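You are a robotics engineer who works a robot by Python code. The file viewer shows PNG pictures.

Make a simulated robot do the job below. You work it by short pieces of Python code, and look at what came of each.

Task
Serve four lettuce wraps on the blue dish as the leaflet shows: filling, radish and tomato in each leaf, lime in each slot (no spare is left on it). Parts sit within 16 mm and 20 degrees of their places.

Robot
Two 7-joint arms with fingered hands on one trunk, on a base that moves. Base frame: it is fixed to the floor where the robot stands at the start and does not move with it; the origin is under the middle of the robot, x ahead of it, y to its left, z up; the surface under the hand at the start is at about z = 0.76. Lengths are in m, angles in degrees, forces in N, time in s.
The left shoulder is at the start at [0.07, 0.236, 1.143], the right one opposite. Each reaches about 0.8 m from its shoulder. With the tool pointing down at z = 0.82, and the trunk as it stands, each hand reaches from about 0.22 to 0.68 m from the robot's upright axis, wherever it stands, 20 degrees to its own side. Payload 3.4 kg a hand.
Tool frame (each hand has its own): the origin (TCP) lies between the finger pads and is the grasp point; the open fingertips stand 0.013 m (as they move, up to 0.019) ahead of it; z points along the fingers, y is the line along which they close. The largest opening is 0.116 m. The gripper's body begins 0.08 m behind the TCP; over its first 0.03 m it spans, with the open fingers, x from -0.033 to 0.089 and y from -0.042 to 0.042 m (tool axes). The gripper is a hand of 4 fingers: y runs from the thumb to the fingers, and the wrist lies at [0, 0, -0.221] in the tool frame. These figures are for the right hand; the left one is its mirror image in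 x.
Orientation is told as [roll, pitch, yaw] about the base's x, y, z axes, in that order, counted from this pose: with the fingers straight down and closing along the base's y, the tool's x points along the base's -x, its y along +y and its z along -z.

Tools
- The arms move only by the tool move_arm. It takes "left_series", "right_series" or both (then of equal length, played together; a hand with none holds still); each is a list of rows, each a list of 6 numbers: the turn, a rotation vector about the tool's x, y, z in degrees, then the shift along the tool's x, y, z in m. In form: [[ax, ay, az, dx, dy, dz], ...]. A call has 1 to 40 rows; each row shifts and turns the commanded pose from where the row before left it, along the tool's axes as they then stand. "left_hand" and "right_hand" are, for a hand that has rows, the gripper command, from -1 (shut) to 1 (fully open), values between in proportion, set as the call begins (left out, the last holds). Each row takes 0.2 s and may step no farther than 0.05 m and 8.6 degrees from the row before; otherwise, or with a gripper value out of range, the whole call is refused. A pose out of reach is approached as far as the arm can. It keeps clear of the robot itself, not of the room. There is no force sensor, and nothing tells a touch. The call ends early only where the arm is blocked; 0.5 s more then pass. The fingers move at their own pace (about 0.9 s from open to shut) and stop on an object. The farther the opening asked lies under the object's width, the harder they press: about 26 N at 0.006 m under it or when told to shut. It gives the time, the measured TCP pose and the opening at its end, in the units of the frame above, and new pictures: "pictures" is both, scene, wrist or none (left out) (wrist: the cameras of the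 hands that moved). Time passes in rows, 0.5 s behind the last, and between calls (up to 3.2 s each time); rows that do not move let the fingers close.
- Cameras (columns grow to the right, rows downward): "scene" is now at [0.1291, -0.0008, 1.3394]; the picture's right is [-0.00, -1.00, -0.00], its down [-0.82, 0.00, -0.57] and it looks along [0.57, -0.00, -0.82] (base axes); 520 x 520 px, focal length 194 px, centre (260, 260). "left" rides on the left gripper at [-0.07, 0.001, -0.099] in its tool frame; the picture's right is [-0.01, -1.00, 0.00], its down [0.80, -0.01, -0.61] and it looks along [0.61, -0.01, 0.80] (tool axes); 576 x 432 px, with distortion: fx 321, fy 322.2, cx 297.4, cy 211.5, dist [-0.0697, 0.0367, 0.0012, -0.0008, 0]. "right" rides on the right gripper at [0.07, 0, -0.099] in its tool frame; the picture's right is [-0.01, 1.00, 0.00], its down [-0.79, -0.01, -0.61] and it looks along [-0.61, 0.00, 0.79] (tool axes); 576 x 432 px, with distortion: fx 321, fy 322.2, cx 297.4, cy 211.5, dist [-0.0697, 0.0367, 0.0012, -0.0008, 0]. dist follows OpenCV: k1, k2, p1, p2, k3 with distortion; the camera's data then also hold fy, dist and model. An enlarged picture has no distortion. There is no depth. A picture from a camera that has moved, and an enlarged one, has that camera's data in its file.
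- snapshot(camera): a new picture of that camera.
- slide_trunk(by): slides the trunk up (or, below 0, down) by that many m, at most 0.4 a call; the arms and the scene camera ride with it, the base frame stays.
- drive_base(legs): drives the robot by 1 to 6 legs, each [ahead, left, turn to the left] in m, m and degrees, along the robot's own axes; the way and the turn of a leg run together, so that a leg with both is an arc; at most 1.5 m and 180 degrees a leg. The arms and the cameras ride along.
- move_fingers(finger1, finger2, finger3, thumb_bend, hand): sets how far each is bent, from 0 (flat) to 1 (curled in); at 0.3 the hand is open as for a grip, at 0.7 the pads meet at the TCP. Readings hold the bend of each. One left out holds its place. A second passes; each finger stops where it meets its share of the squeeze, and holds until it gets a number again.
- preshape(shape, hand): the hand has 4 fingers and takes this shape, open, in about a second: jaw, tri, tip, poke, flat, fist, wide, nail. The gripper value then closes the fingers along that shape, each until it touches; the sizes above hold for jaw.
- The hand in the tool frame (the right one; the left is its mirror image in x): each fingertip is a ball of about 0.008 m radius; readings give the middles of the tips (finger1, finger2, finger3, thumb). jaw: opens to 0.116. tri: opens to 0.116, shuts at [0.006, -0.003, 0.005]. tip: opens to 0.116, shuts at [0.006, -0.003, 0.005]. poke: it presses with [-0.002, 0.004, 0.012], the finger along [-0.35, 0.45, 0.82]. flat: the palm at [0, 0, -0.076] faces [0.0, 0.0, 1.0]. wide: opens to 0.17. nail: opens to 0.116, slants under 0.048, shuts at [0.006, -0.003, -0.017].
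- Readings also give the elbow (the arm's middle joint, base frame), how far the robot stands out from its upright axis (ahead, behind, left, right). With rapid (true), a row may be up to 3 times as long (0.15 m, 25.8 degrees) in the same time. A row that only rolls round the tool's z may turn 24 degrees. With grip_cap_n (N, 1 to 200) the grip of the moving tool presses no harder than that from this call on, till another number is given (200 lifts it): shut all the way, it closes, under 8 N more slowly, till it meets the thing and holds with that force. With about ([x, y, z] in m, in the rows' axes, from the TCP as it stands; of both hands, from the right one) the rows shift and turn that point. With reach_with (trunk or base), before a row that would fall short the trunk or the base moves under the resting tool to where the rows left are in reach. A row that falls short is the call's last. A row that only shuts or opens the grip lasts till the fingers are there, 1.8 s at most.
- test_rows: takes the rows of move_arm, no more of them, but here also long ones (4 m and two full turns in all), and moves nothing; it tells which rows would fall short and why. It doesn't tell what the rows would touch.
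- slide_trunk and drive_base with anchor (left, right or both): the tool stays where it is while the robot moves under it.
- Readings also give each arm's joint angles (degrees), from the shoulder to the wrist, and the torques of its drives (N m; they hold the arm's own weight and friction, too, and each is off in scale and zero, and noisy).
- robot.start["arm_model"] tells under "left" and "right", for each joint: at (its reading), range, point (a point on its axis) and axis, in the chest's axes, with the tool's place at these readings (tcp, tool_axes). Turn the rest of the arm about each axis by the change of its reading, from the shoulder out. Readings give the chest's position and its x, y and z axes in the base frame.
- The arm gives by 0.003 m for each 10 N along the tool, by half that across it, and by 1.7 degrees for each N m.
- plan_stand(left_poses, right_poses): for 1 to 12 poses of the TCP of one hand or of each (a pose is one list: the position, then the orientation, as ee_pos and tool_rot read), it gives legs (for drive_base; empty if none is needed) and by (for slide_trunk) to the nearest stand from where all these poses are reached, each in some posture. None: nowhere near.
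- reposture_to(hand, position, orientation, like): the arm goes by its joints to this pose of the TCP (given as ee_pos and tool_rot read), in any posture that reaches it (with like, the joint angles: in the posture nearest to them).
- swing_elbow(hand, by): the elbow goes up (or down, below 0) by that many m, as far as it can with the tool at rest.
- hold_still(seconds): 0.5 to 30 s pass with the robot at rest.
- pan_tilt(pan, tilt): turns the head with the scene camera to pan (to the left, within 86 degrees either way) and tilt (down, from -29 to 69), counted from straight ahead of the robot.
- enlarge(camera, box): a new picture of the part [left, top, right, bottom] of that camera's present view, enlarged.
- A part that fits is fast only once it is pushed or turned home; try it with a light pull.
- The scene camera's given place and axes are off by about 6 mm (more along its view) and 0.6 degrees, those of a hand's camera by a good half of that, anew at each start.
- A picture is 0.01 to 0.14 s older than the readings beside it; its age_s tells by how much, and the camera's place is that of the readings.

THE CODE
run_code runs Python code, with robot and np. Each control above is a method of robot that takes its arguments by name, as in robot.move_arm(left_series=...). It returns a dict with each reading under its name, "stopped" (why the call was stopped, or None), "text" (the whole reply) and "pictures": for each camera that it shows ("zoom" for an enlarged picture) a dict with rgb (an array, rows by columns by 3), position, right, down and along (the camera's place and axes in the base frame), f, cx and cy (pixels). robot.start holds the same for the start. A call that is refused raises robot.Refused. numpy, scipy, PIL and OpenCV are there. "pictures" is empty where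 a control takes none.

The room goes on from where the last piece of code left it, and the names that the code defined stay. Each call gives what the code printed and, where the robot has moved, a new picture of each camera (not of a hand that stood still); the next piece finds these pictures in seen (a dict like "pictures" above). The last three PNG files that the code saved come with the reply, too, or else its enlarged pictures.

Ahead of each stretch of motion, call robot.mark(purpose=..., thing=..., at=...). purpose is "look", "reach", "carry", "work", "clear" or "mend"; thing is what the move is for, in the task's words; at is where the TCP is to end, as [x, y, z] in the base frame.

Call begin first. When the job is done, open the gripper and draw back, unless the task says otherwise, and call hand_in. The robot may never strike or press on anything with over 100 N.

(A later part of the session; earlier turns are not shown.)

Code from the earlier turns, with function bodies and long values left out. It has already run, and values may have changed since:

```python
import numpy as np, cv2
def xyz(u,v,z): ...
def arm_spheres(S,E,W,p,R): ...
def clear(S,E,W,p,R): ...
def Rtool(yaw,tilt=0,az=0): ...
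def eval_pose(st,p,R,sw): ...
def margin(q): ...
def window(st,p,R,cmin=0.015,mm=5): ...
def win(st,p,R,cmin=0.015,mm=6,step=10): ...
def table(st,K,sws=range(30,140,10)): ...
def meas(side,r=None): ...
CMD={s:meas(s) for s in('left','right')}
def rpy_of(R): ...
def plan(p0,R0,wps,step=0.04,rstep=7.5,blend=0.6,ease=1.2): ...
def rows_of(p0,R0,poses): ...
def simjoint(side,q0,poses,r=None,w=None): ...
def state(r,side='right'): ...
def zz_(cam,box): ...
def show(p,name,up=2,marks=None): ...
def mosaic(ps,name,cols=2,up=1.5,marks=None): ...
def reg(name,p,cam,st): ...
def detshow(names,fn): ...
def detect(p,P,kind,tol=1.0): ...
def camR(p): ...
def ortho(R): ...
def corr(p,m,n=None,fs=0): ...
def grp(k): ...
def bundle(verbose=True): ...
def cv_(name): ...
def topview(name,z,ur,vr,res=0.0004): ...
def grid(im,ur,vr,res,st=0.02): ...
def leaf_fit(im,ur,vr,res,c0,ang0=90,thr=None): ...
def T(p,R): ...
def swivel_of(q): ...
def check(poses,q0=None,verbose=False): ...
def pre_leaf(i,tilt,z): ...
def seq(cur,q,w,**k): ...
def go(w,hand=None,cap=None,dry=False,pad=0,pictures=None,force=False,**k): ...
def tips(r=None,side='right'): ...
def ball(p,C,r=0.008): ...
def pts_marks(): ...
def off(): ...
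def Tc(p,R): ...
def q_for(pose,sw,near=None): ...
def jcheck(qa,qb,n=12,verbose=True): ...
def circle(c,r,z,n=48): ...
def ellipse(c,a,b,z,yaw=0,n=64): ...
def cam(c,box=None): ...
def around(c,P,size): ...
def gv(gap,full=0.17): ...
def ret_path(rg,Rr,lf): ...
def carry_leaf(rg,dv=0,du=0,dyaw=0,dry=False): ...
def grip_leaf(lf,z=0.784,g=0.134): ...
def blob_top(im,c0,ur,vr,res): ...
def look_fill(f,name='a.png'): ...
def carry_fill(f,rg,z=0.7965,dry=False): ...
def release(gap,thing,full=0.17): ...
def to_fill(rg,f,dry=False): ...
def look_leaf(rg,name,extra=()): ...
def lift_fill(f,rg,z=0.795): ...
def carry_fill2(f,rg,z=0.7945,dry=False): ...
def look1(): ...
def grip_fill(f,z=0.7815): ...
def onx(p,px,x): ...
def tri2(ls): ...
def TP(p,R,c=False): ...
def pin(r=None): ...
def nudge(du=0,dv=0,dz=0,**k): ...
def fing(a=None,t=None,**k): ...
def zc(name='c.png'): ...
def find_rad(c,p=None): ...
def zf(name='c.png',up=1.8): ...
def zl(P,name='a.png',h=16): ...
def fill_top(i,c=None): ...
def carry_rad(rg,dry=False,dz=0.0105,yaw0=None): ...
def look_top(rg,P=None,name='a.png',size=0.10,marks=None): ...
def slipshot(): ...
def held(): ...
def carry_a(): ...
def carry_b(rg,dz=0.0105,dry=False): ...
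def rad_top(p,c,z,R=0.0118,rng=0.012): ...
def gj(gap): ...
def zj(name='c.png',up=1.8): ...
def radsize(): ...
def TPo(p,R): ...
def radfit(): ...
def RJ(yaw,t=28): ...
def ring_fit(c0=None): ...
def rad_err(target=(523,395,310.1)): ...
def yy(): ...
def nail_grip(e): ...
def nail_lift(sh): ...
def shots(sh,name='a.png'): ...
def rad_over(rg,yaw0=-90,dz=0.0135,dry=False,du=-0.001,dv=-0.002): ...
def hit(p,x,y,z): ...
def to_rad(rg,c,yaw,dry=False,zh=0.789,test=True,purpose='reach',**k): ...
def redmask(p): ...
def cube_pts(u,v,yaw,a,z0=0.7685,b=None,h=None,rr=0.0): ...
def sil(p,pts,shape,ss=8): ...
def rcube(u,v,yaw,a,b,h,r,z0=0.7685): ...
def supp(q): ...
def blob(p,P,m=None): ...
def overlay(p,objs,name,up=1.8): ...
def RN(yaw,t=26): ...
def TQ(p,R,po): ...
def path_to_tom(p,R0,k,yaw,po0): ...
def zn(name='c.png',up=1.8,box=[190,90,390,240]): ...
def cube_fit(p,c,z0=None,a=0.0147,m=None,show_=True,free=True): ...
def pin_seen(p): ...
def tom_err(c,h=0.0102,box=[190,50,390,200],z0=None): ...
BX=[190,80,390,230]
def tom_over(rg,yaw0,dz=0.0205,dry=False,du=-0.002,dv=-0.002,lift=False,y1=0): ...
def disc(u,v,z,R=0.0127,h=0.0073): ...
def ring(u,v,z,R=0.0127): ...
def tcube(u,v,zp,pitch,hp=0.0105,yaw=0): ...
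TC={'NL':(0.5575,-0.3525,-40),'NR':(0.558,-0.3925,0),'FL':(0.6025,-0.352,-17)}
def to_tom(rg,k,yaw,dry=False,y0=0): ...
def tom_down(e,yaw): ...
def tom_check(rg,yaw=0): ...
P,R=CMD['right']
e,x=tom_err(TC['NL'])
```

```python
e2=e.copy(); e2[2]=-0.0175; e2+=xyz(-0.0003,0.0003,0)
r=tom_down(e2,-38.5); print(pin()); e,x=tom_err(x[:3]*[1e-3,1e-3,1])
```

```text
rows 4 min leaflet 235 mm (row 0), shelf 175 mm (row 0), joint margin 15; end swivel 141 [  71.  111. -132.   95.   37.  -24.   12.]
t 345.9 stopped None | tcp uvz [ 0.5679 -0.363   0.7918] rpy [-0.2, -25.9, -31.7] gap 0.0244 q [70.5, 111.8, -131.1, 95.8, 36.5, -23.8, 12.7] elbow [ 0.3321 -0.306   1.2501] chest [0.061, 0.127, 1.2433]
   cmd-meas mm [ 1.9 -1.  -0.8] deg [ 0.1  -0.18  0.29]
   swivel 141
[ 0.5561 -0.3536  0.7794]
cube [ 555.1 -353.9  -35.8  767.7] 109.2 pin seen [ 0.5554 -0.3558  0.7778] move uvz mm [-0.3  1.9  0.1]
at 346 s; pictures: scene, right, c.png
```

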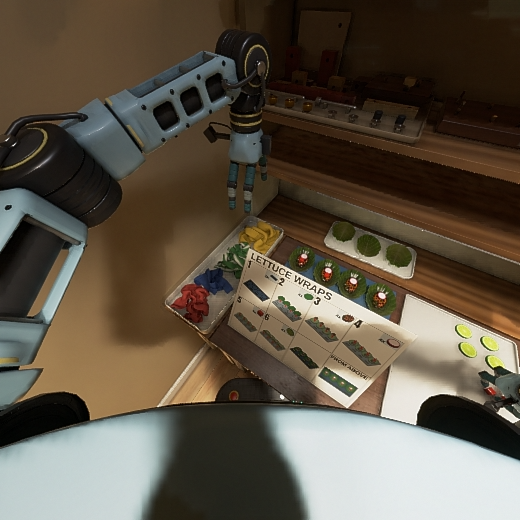

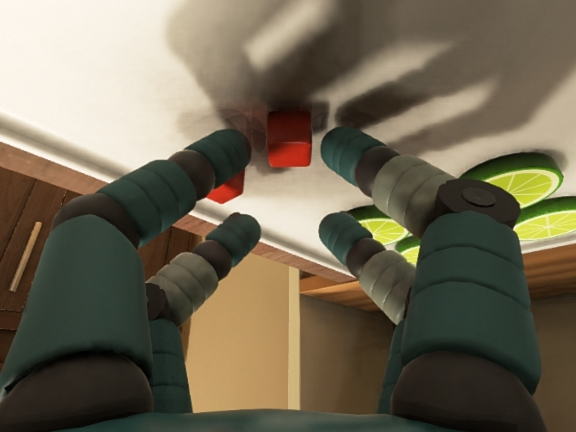

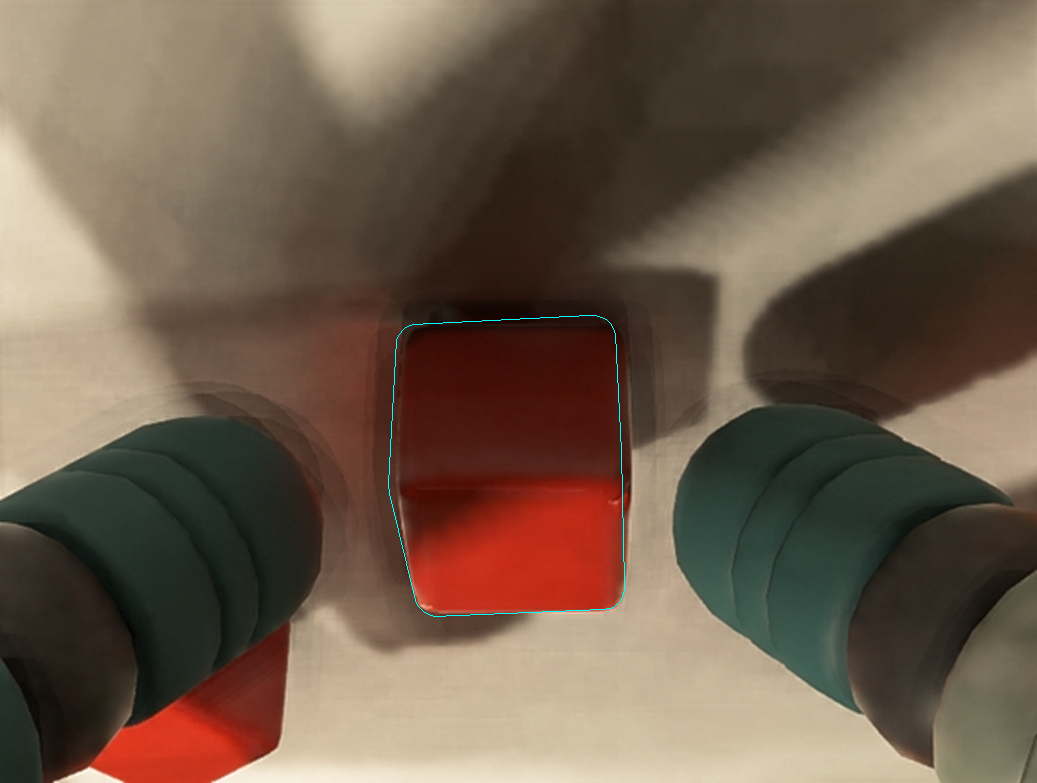

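```python
P,R=CMD['right']
r=go([(P+xyz(0,0.001,-0.0004),R)],hand=-1,cap=4,pad=3,ease=0.01); print(pin(), r['right_fingertips']); p0=zn(box=BX)
```

```text
rows 4 min leaflet 236 mm (row 1), shelf 181 mm (row 2), joint margin 15; end swivel 141 [  71.  111. -132.   95.   36.  -24.   13.]
t 347.2 stopped None | tcp uvz [ 0.5682 -0.3622  0.7896] rpy [-0.2, -25.9, -31.7] gap 0.0072 q [70.8, 111.8, -131.5, 96.1, 35.9, -24.0, 13.3] elbow [ 0.3321 -0.306   1.2501] chest [0.061, 0.127, 1.2433]
   cmd-meas mm [ 1.6 -0.8  1. ] deg [ 0.1  -0.18  0.29]
   swivel 141
[ 0.5564 -0.3528  0.7772] [[0.0194, 0.0163, 0.005], [-0.0194, 0.008, 0.0044], [-0.0187, -0.0062, 0.0057], [0.0173, -0.0151, 0.0044]]
at 347 s; pictures: scene, right, c.png
```

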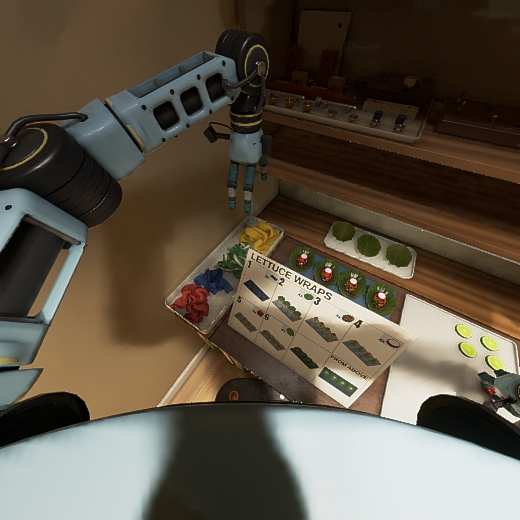

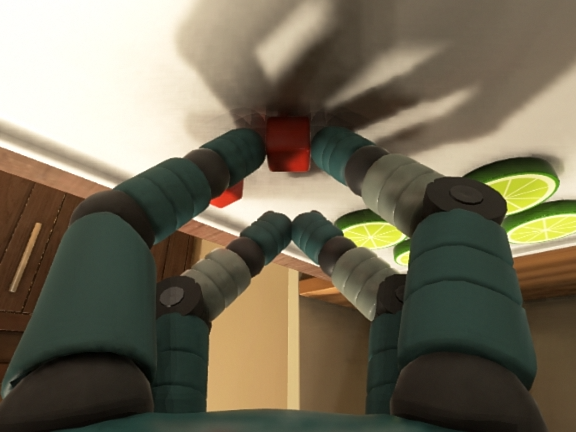

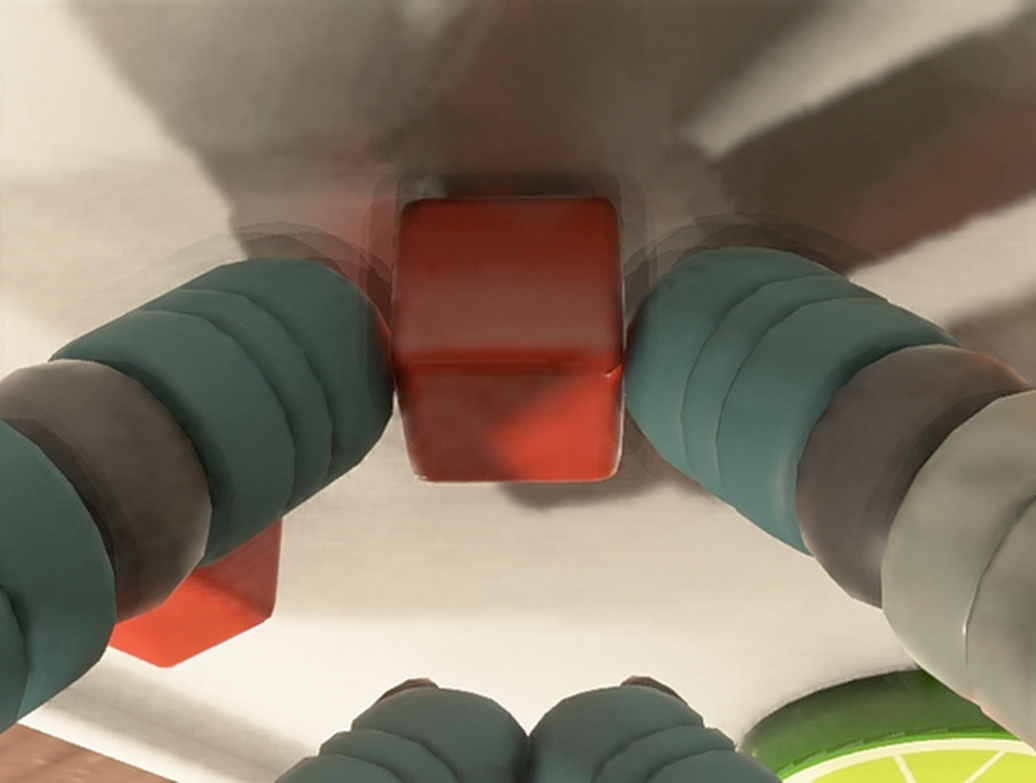

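```python
r=tom_over(2,-38.5,lift=True,du=-0.0035,dv=-0.001); print(pin(), r['right_fingertips']); p1=zn(box=BX); tom_check(2)
```

```text
rows 18 min leaflet 54 mm (row 11), shelf 95 mm (row 15), joint margin 16; end swivel 104 [  72.   64. -108.  105.   41.  -59.    6.]
t 351.3 stopped None | tcp uvz [0.6659 0.085  0.8284] rpy [0.0, -25.7, 6.9] gap 0.007 q [72.2, 64.8, -107.7, 106.5, 41.1, -59.8, 6.2] elbow [ 0.4984 -0.1651  1.1876] chest [0.0623, 0.1287, 1.2384]
   cmd-meas mm [ 0.1 -1.2  1.6] deg [ 0.04 -0.3   0.1 ]
   swivel 103
[0.6508 0.085  0.816 ] [[0.0188, 0.0147, 0.005], [-0.0198, 0.0066, 0.0038], [-0.0185, -0.0047, 0.0058], [0.018, -0.0128, 0.0039]]
at 351 s; pictures: scene, right, c.png, a.png, b.png
```

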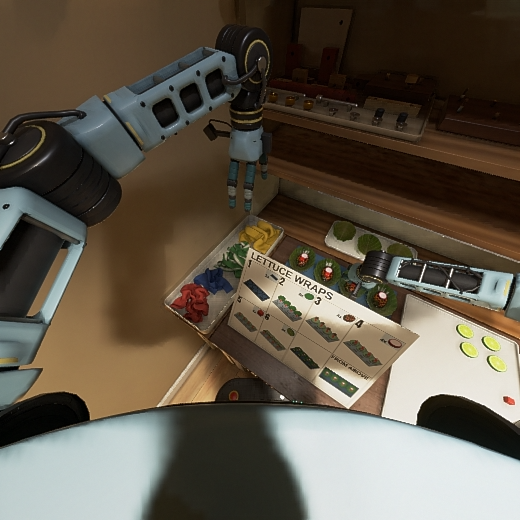

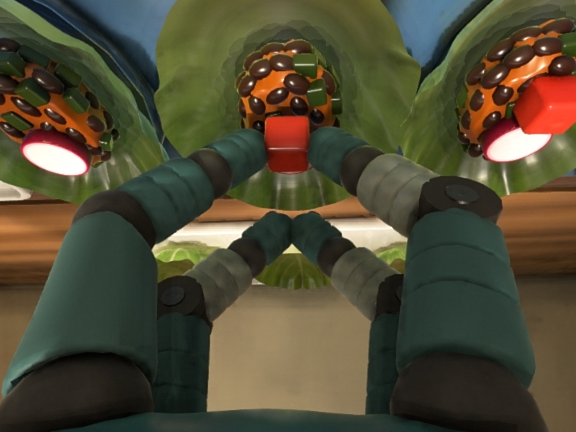

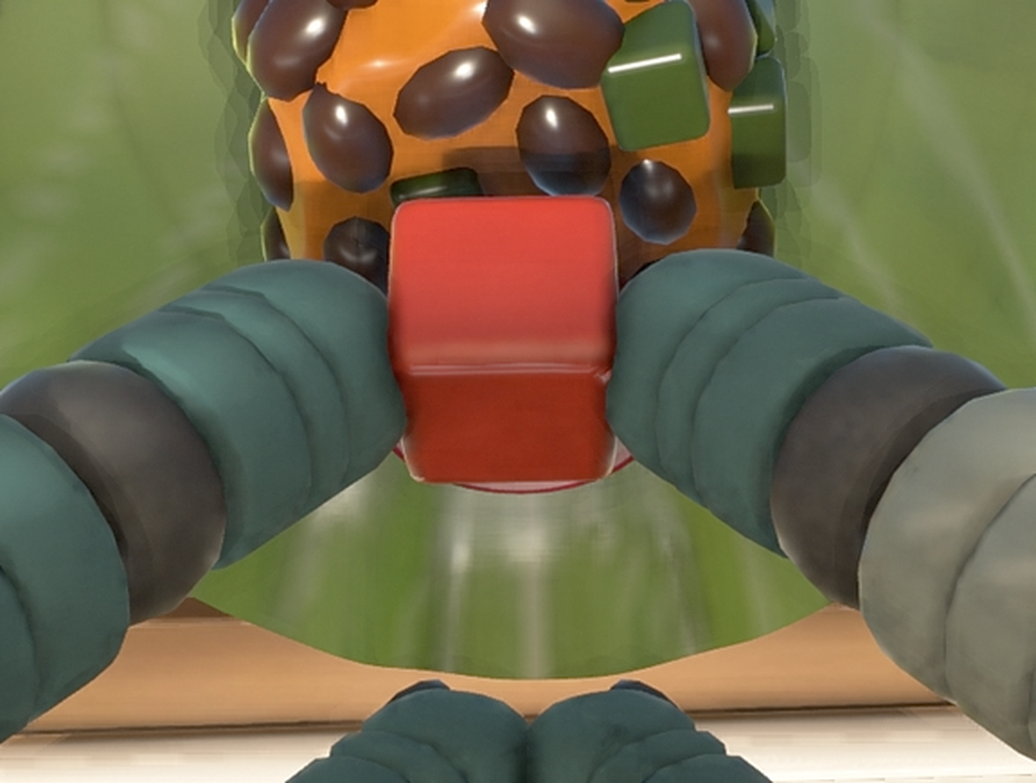

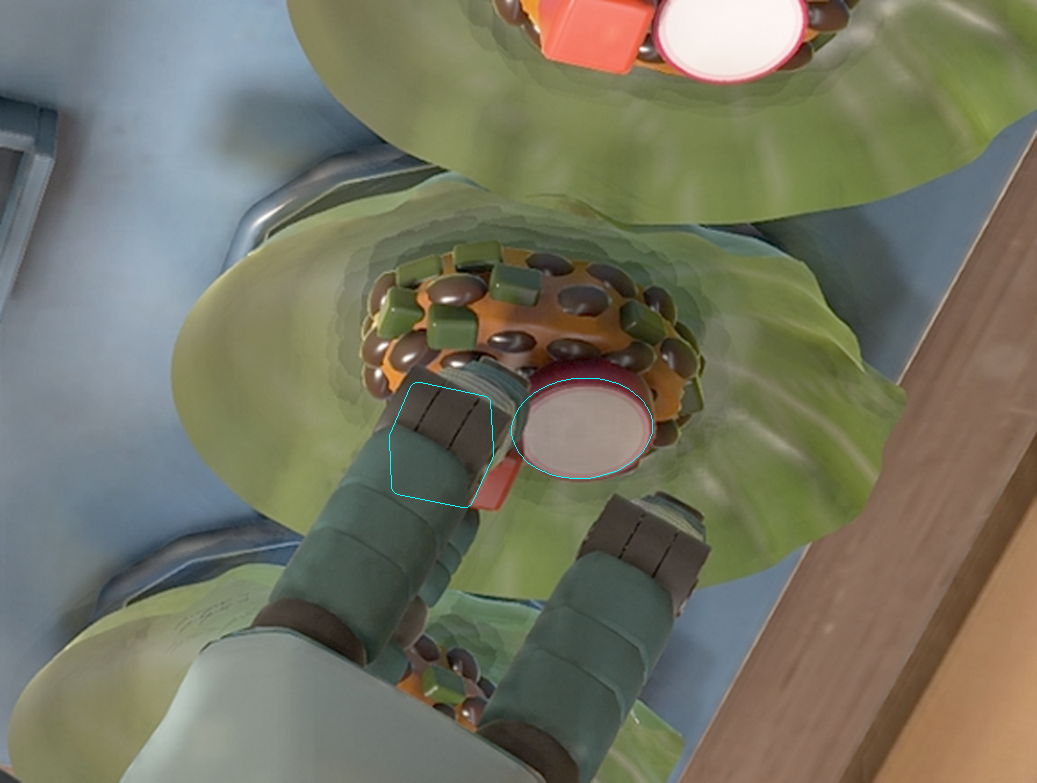

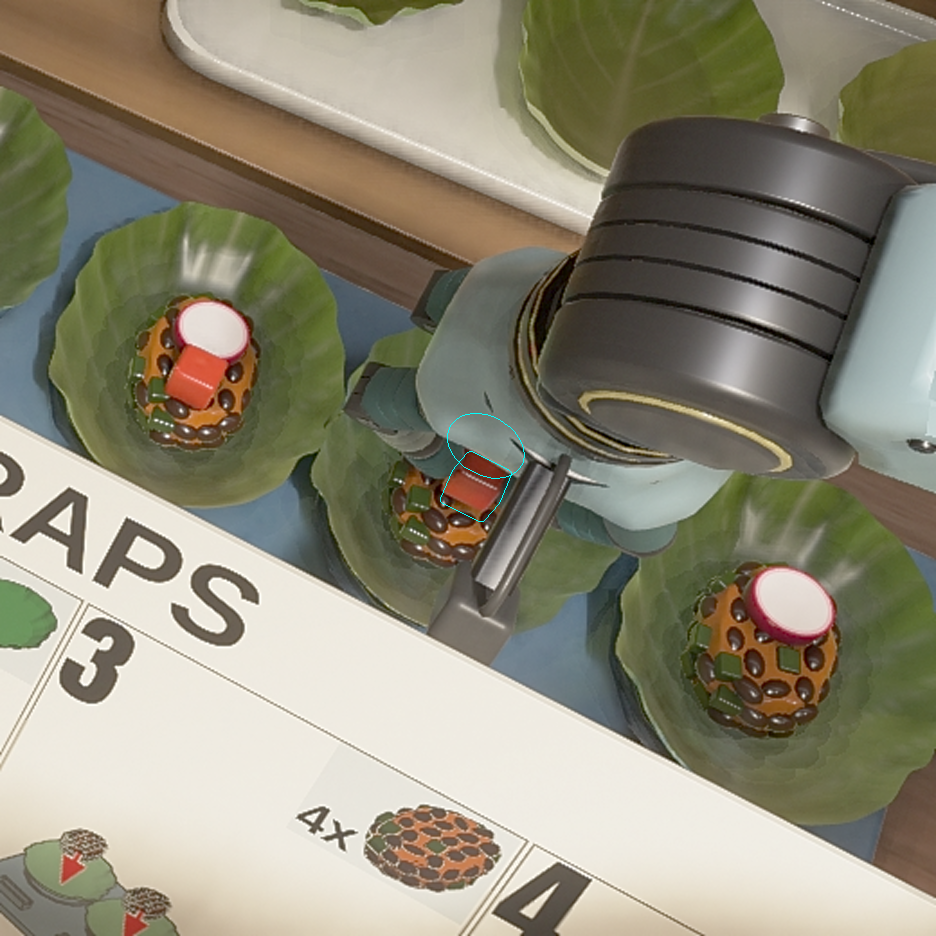

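```python
P,R=CMD['right']; r=go([(P+xyz(-0.0014,0.0005,-0.0012),R,0.002),(P+xyz(-0.0012,0.0005,-0.0095),R,0.004)],ease=0.5,blend=0.2); print(pin())
p1=zn(box=BX)
```

```text
rows 4 min leaflet 65 mm (row 3), shelf 98 mm (row 0), joint margin 37; end swivel 104 [  71.   64. -108.  105.   40.  -59.    7.]
t 352.7 stopped None | tcp uvz [0.6634 0.0867 0.8197] rpy [0.1, -25.7, 6.9] gap 0.007 q [71.0, 64.1, -107.9, 105.5, 39.9, -58.8, 7.2] elbow [ 0.4983 -0.164   1.1822] chest [0.0623, 0.1288, 1.2384]
   cmd-meas mm [ 1.4 -2.4  0.8] deg [-0.05 -0.31  0.06]
   swivel 104
[0.6483 0.0867 0.8073]
at 353 s; pictures: scene, right, c.png
```

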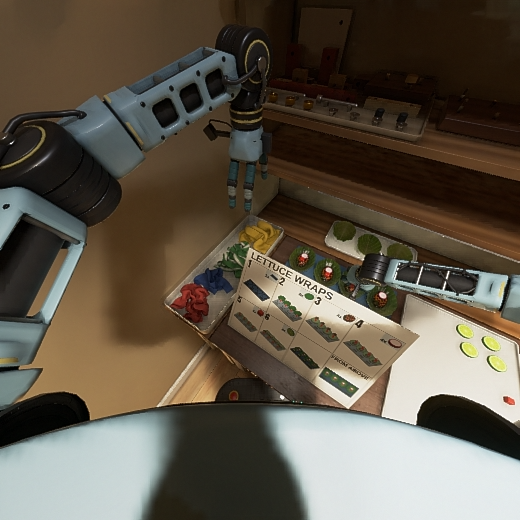

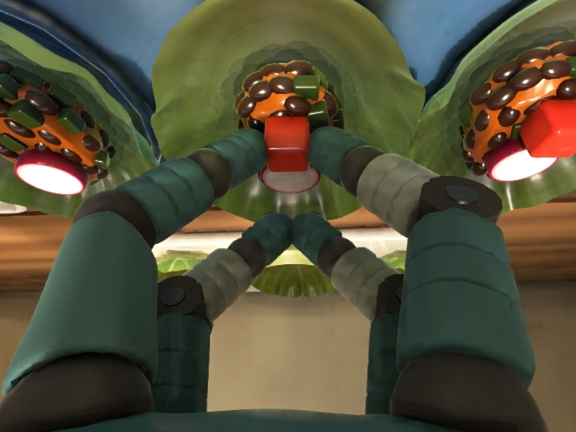

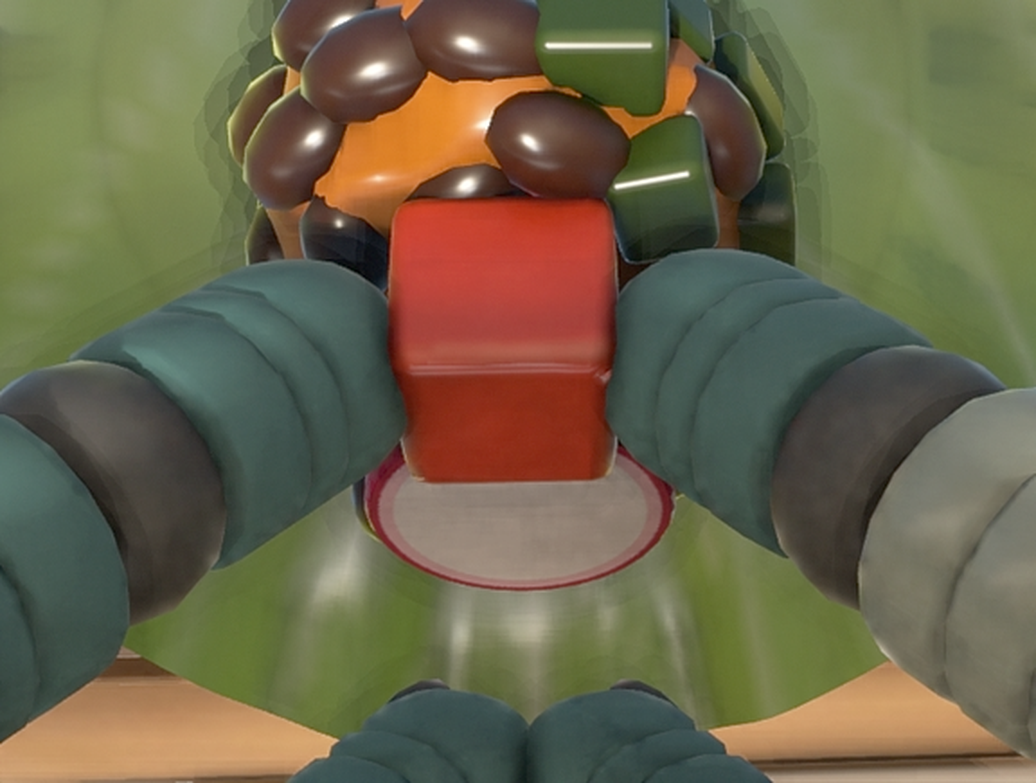

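```python
r=release(0.024,'tomato cube',0.116); p1=zn('b.png',box=BX)
to_tom(2,'NR',0,dry=True)
```

```text
rows 1 min leaflet 65 mm (row 0), shelf 101 mm (row 0), joint margin 39; end swivel 104 [  71.   64. -108.  105.   40.  -59.    7.]
t 353.7 stopped None | tcp uvz [0.6631 0.0864 0.8196] rpy [0.1, -25.7, 6.9] gap 0.0228 q [70.9, 64.1, -107.9, 105.5, 39.9, -58.8, 7.2] elbow [ 0.4983 -0.164   1.1822] chest [0.0623, 0.1287, 1.2384]
   cmd-meas mm [ 1.8 -2.1  0.9] deg [-0.05 -0.31  0.06]
   swivel 104
rows 16 min leaflet 53 mm (row 4), shelf 98 mm (row 1), joint margin 23; end swivel 173 [  23.  105. -108.   82.   62.   19.  -31.]
NOT MOVED: every row is in reach
at 354 s; pictures: scene, right, b.png
```

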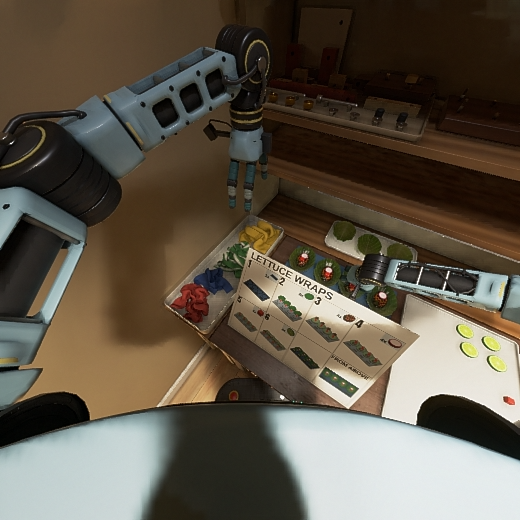

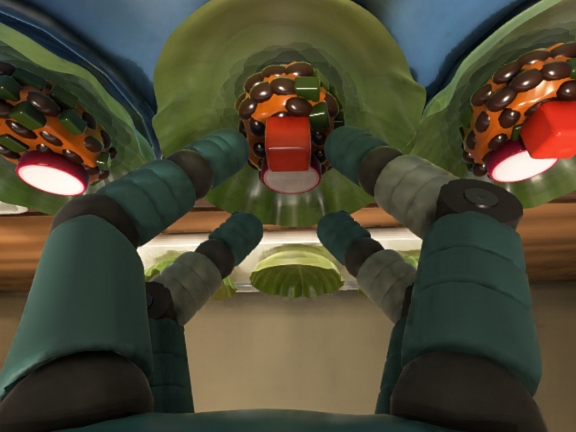

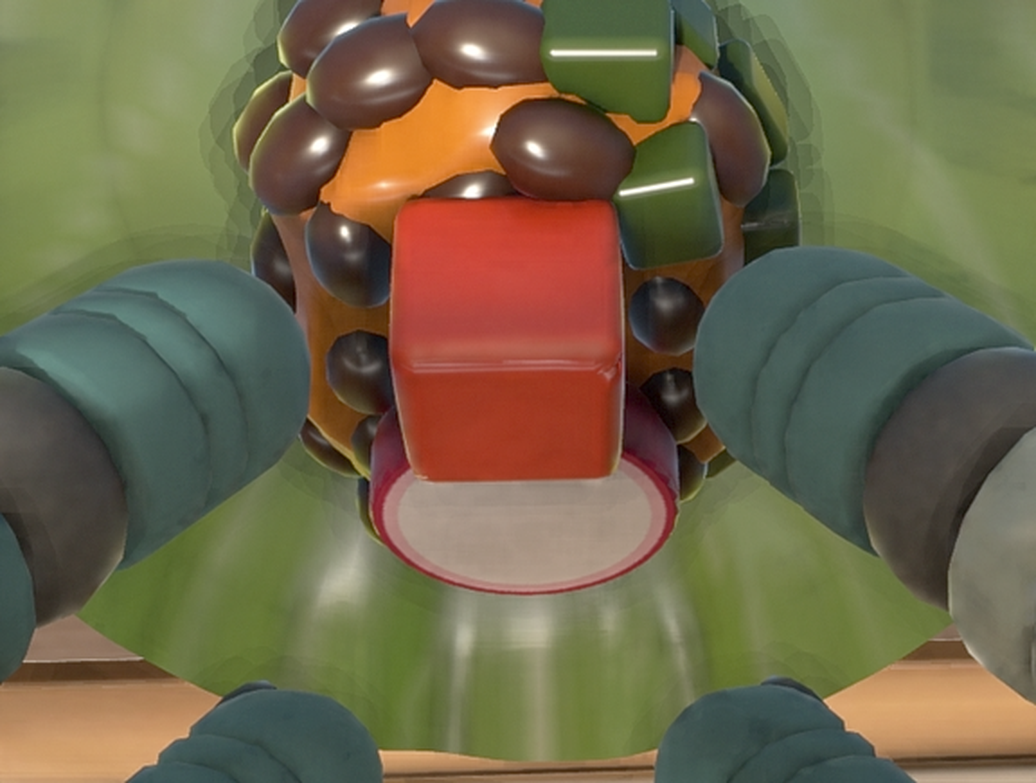

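```python
TC['NR']=(0.5568,-0.3935,0)
r=to_tom(2,'NR',-89); print(pin()); e,x=tom_err(TC['NR']); a,b=look_top(2,size=0.09)
```

```text
rows 19 min leaflet 52 mm (row 5), shelf 98 mm (row 1), joint margin 23; end swivel 136 [  71.  106. -124.   86.   67.  -47.   31.]
t 358.1 stopped None | tcp uvz [ 0.5576 -0.4081  0.8082] rpy [0.0, -26.1, -82.0] gap 0.0225 q [69.2, 106.0, -123.3, 86.3, 66.5, -46.0, 32.2] elbow [ 0.3583 -0.2963  1.2467] chest [0.0605, 0.1269, 1.242]
   cmd-meas mm [ 0.4 -0.5  0.3] deg [0.1  0.01 0.  ]
   swivel 136
[ 0.5574 -0.3931  0.7957]
cube [ 558.3 -390.5    1.3  768.9] 206.7 pin seen [ 0.5562 -0.3935  0.7963] move uvz mm [  2.1   3.  -17.2]
at 358 s; pictures: scene, right, c.png, a.png
```

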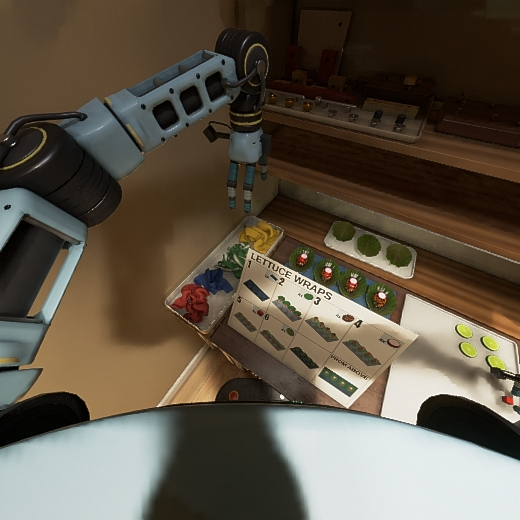

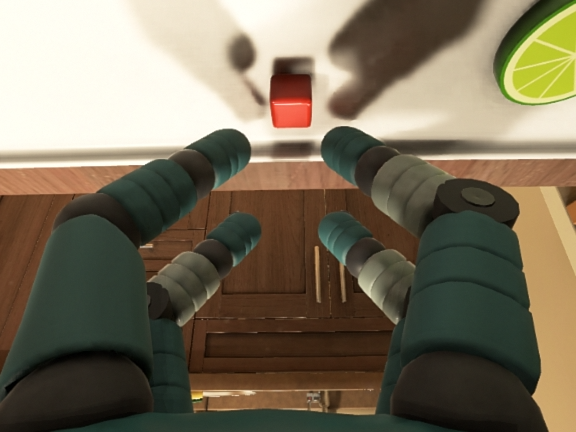

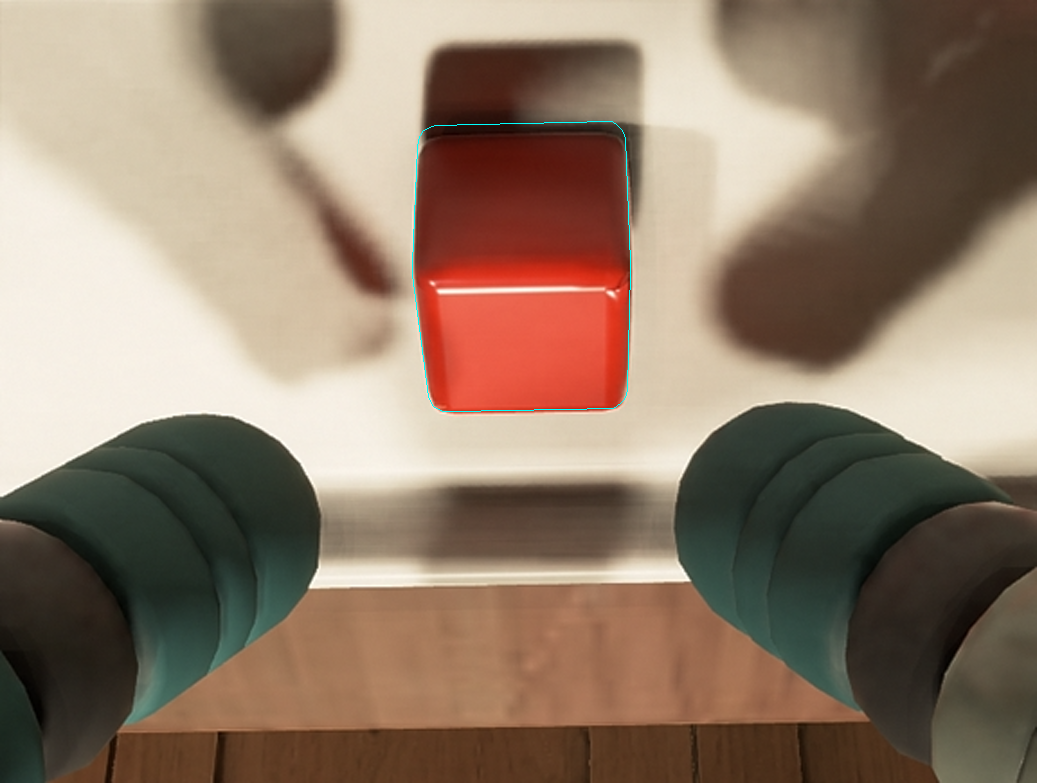

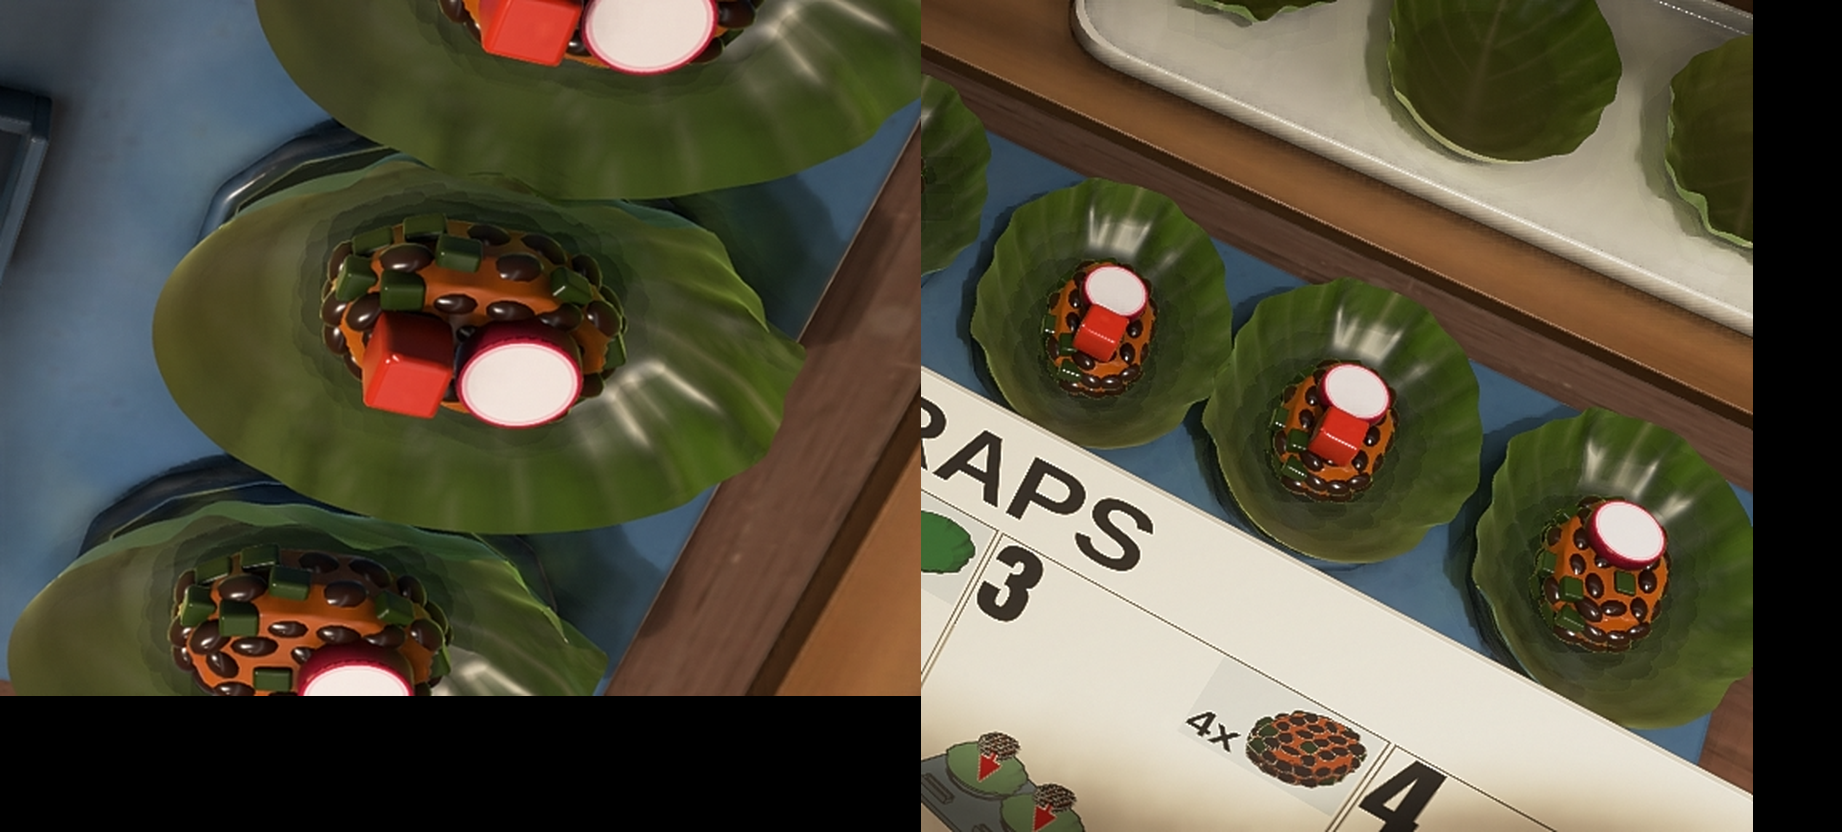

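```python
r=tom_down(xyz(0.002,0.002,-0.0175),-89); print(pin()); p1=zn(box=BX)
```

```text
rows 4 min leaflet 232 mm (row 3), shelf 118 mm (row 0), joint margin 20; end swivel 141 [  69.  101. -127.   82.   68.  -42.   34.]
t 359.3 stopped None | tcp uvz [ 0.5595 -0.4054  0.7913] rpy [0.0, -26.1, -82.0] gap 0.0225 q [68.4, 102.0, -126.5, 83.3, 67.6, -42.7, 34.5] elbow [ 0.3759 -0.2881  1.2393] chest [0.0608, 0.1269, 1.242]
   cmd-meas mm [ 0.6 -1.2 -0.3] deg [0.1  0.01 0.  ]
   swivel 141
[ 0.5592 -0.3904  0.7788]
at 359 s; pictures: scene, right, c.png
```

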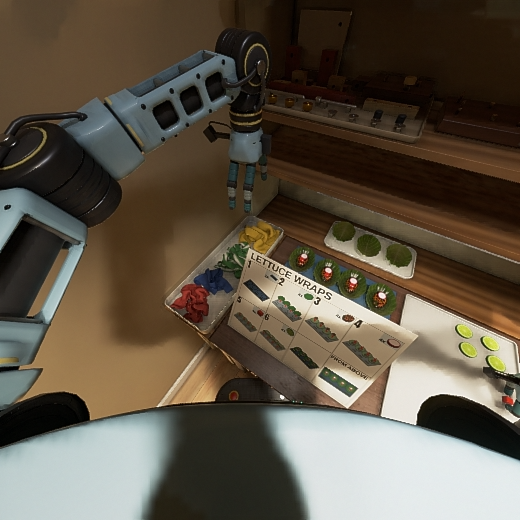

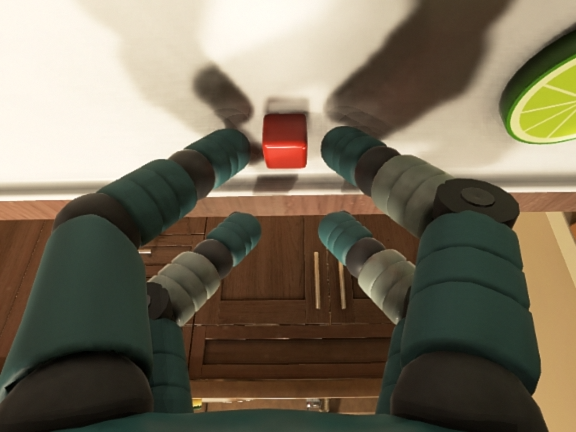

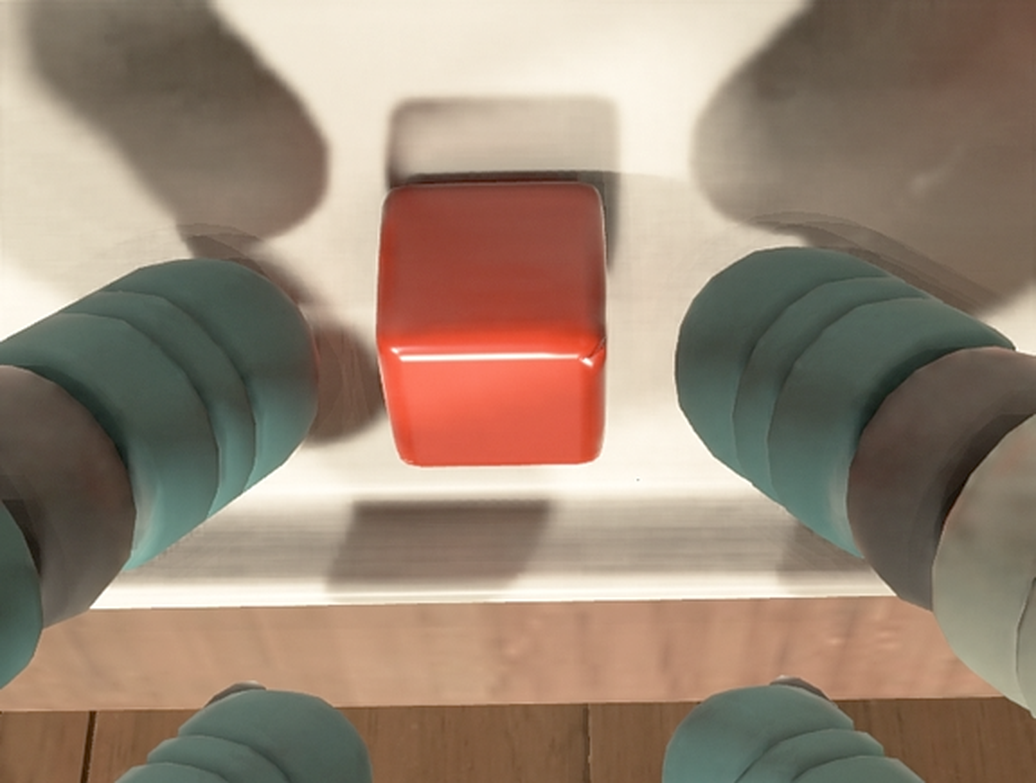

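```python
r=go([CMD['right']],hand=-1,cap=4,pad=3,ease=0.01); f=np.array(r['right_fingertips']); print(pin(), f); p0=zn('b.png',box=BX)
if 0.026<f[0,1]-f[3,1]<0.033:
    r=tom_over(1,-89,lift=True,du=-0.004,dv=-0.0005); print(pin(), r['right_fingertips']); p1=zn(box=BX); tom_check(1)
```

```text
rows 4 min leaflet 231 mm (row 1), shelf 123 mm (row 3), joint margin 20; end swivel 141 [  68.  101. -127.   82.   68.  -42.   34.]
t 360.8 stopped None | tcp uvz [ 0.5593 -0.4055  0.7913] rpy [0.0, -26.1, -82.0] gap 0.0062 q [68.4, 102.0, -126.5, 83.3, 67.6, -42.7, 34.5] elbow [ 0.3791 -0.2909  1.2385] chest [0.0607, 0.1269, 1.242]
   cmd-meas mm [ 0.8 -1.1 -0.3] deg [0.1  0.01 0.  ]
   swivel 141
[ 0.559  -0.3904  0.7788] [[ 0.0184  0.015   0.005 ]
 [-0.0195  0.0067  0.0038]
 [-0.019  -0.0049  0.0037]
 [ 0.0179 -0.0133  0.0051]]
rows 19 min leaflet 63 mm (row 14), shelf 99 mm (row 16), joint margin 21; end swivel 110 [  68.   83. -107.  112.   38.  -50.   -1.]
t 365.1 stopped None | tcp uvz [ 0.6622 -0.0177  0.8306] rpy [-0.1, -25.8, 6.7] gap 0.0057 q [62.4, 83.5, -101.0, 112.8, 38.1, -51.2, -2.0] elbow [ 0.4459 -0.2383  1.2088] chest [0.0615, 0.129, 1.2392]
   cmd-meas mm [ 0.1 -1.6  0.4] deg [ 0.11 -0.19  0.34]
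   swivel 108
[ 0.6471 -0.0177  0.8182] [[0.0184, 0.015, 0.005], [-0.0195, 0.0067, 0.0038], [-0.019, -0.0049, 0.0037], [0.0179, -0.0133, 0.0051]]
at 365 s; pictures: scene, right, c.png, a.png, b.png
```

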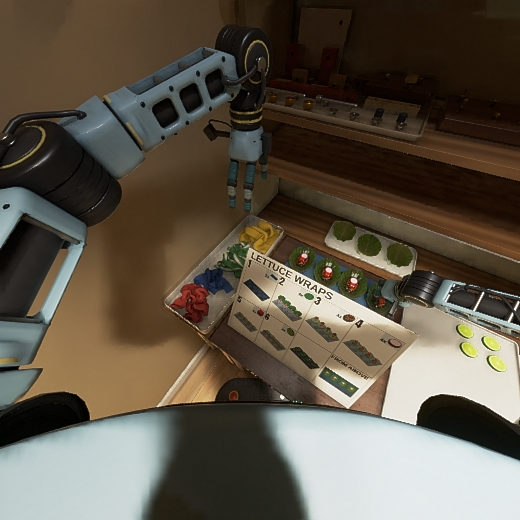

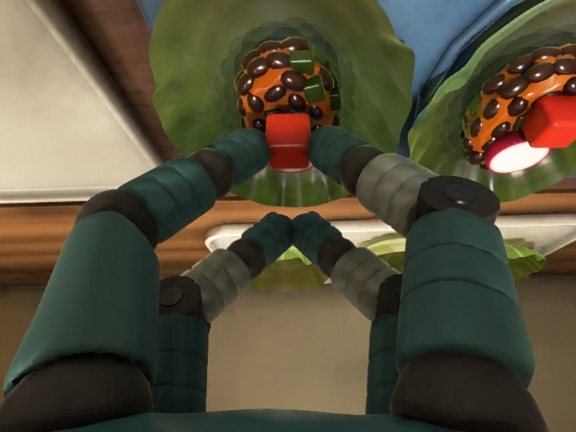

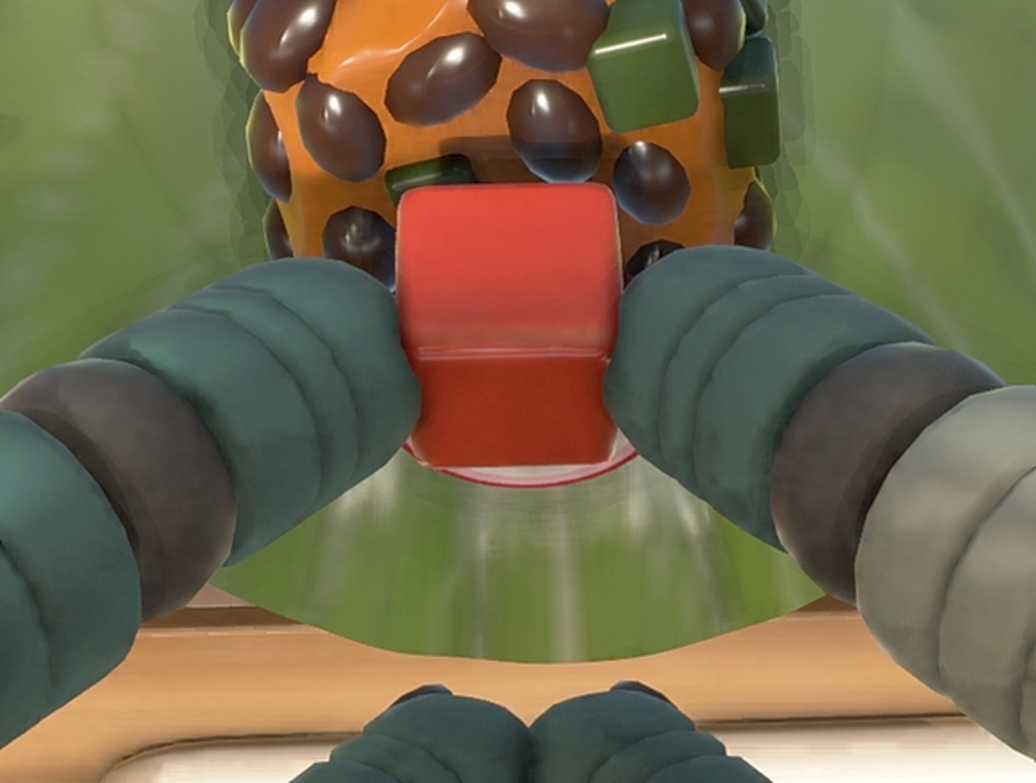

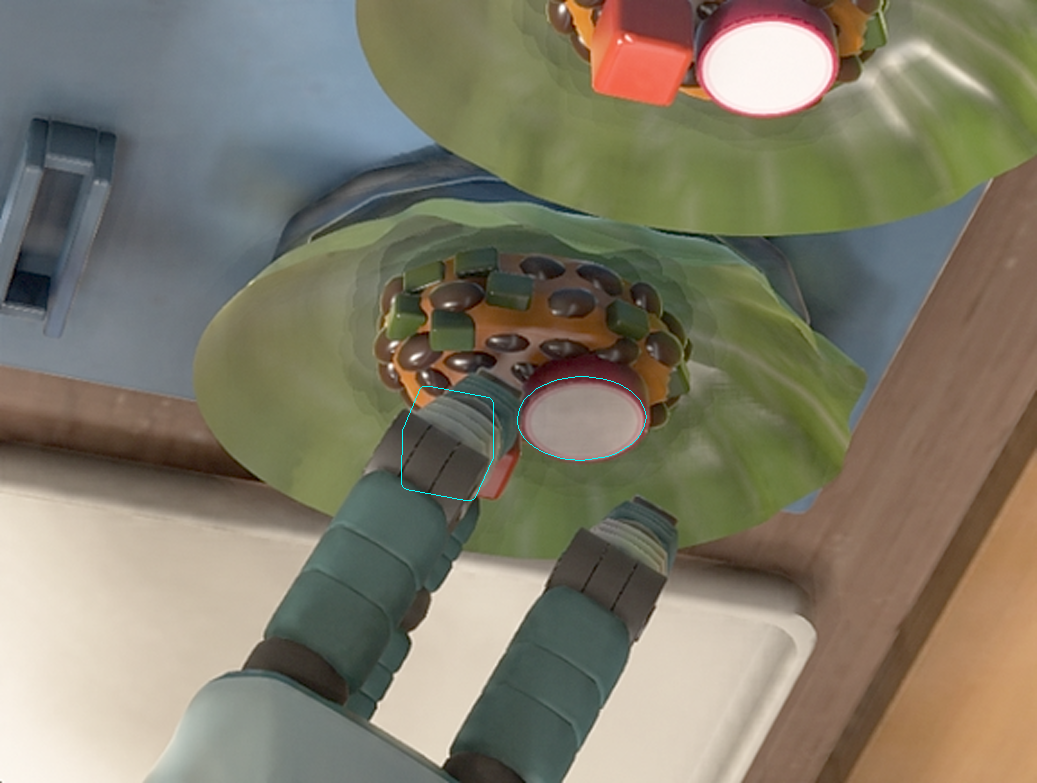

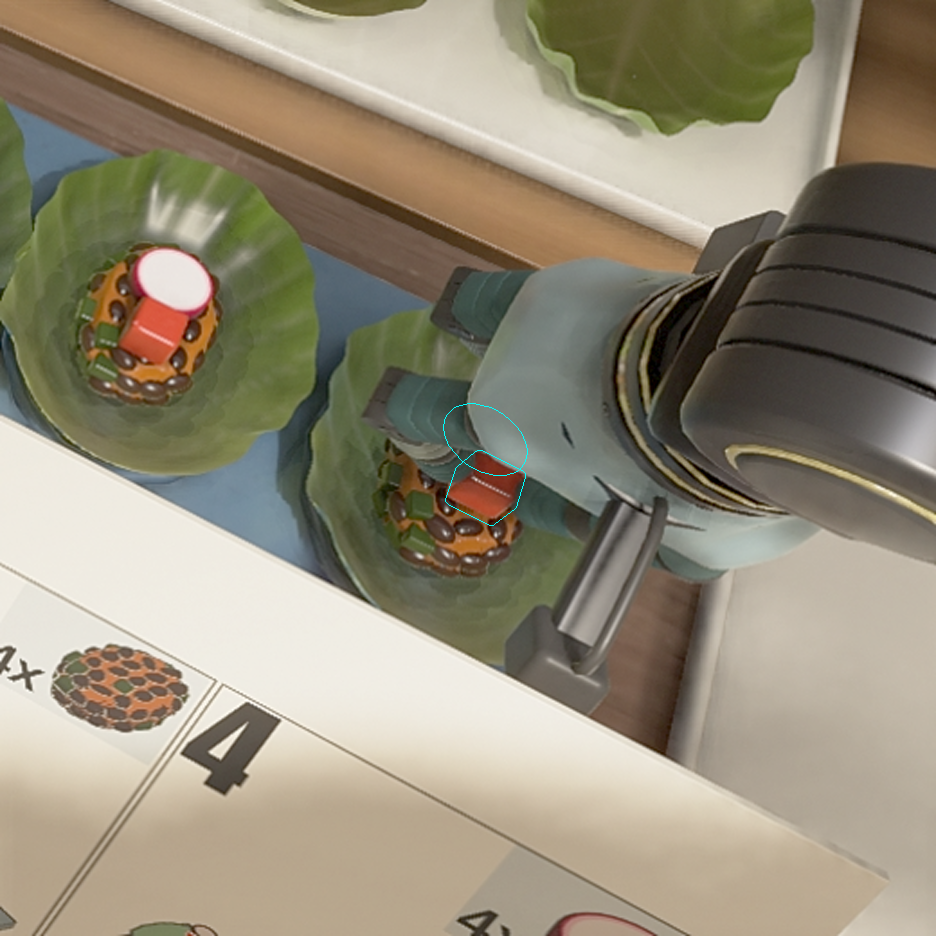

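```python
P,R=CMD['right']; r=go([(P+xyz(-0.0004,0,-0.0092),R,0.004)],ease=0.5); print(pin())
p1=zn(box=BX)
```

```text
rows 3 min leaflet 61 mm (row 2), shelf 101 mm (row 0), joint margin 32; end swivel 109 [  62.   82. -102.  111.   37.  -50.   -1.]
t 366.0 stopped None | tcp uvz [ 0.6605 -0.0185  0.8223] rpy [-0.1, -25.8, 6.7] gap 0.0057 q [61.5, 82.6, -101.4, 111.6, 36.9, -50.2, -0.8] elbow [ 0.4507 -0.235   1.2044] chest [0.0615, 0.129, 1.2392]
   cmd-meas mm [ 1.4 -0.8 -0.5] deg [ 0.11 -0.19  0.34]
   swivel 109
[ 0.6454 -0.0185  0.8099]
at 366 s; pictures: scene, right, c.png
```

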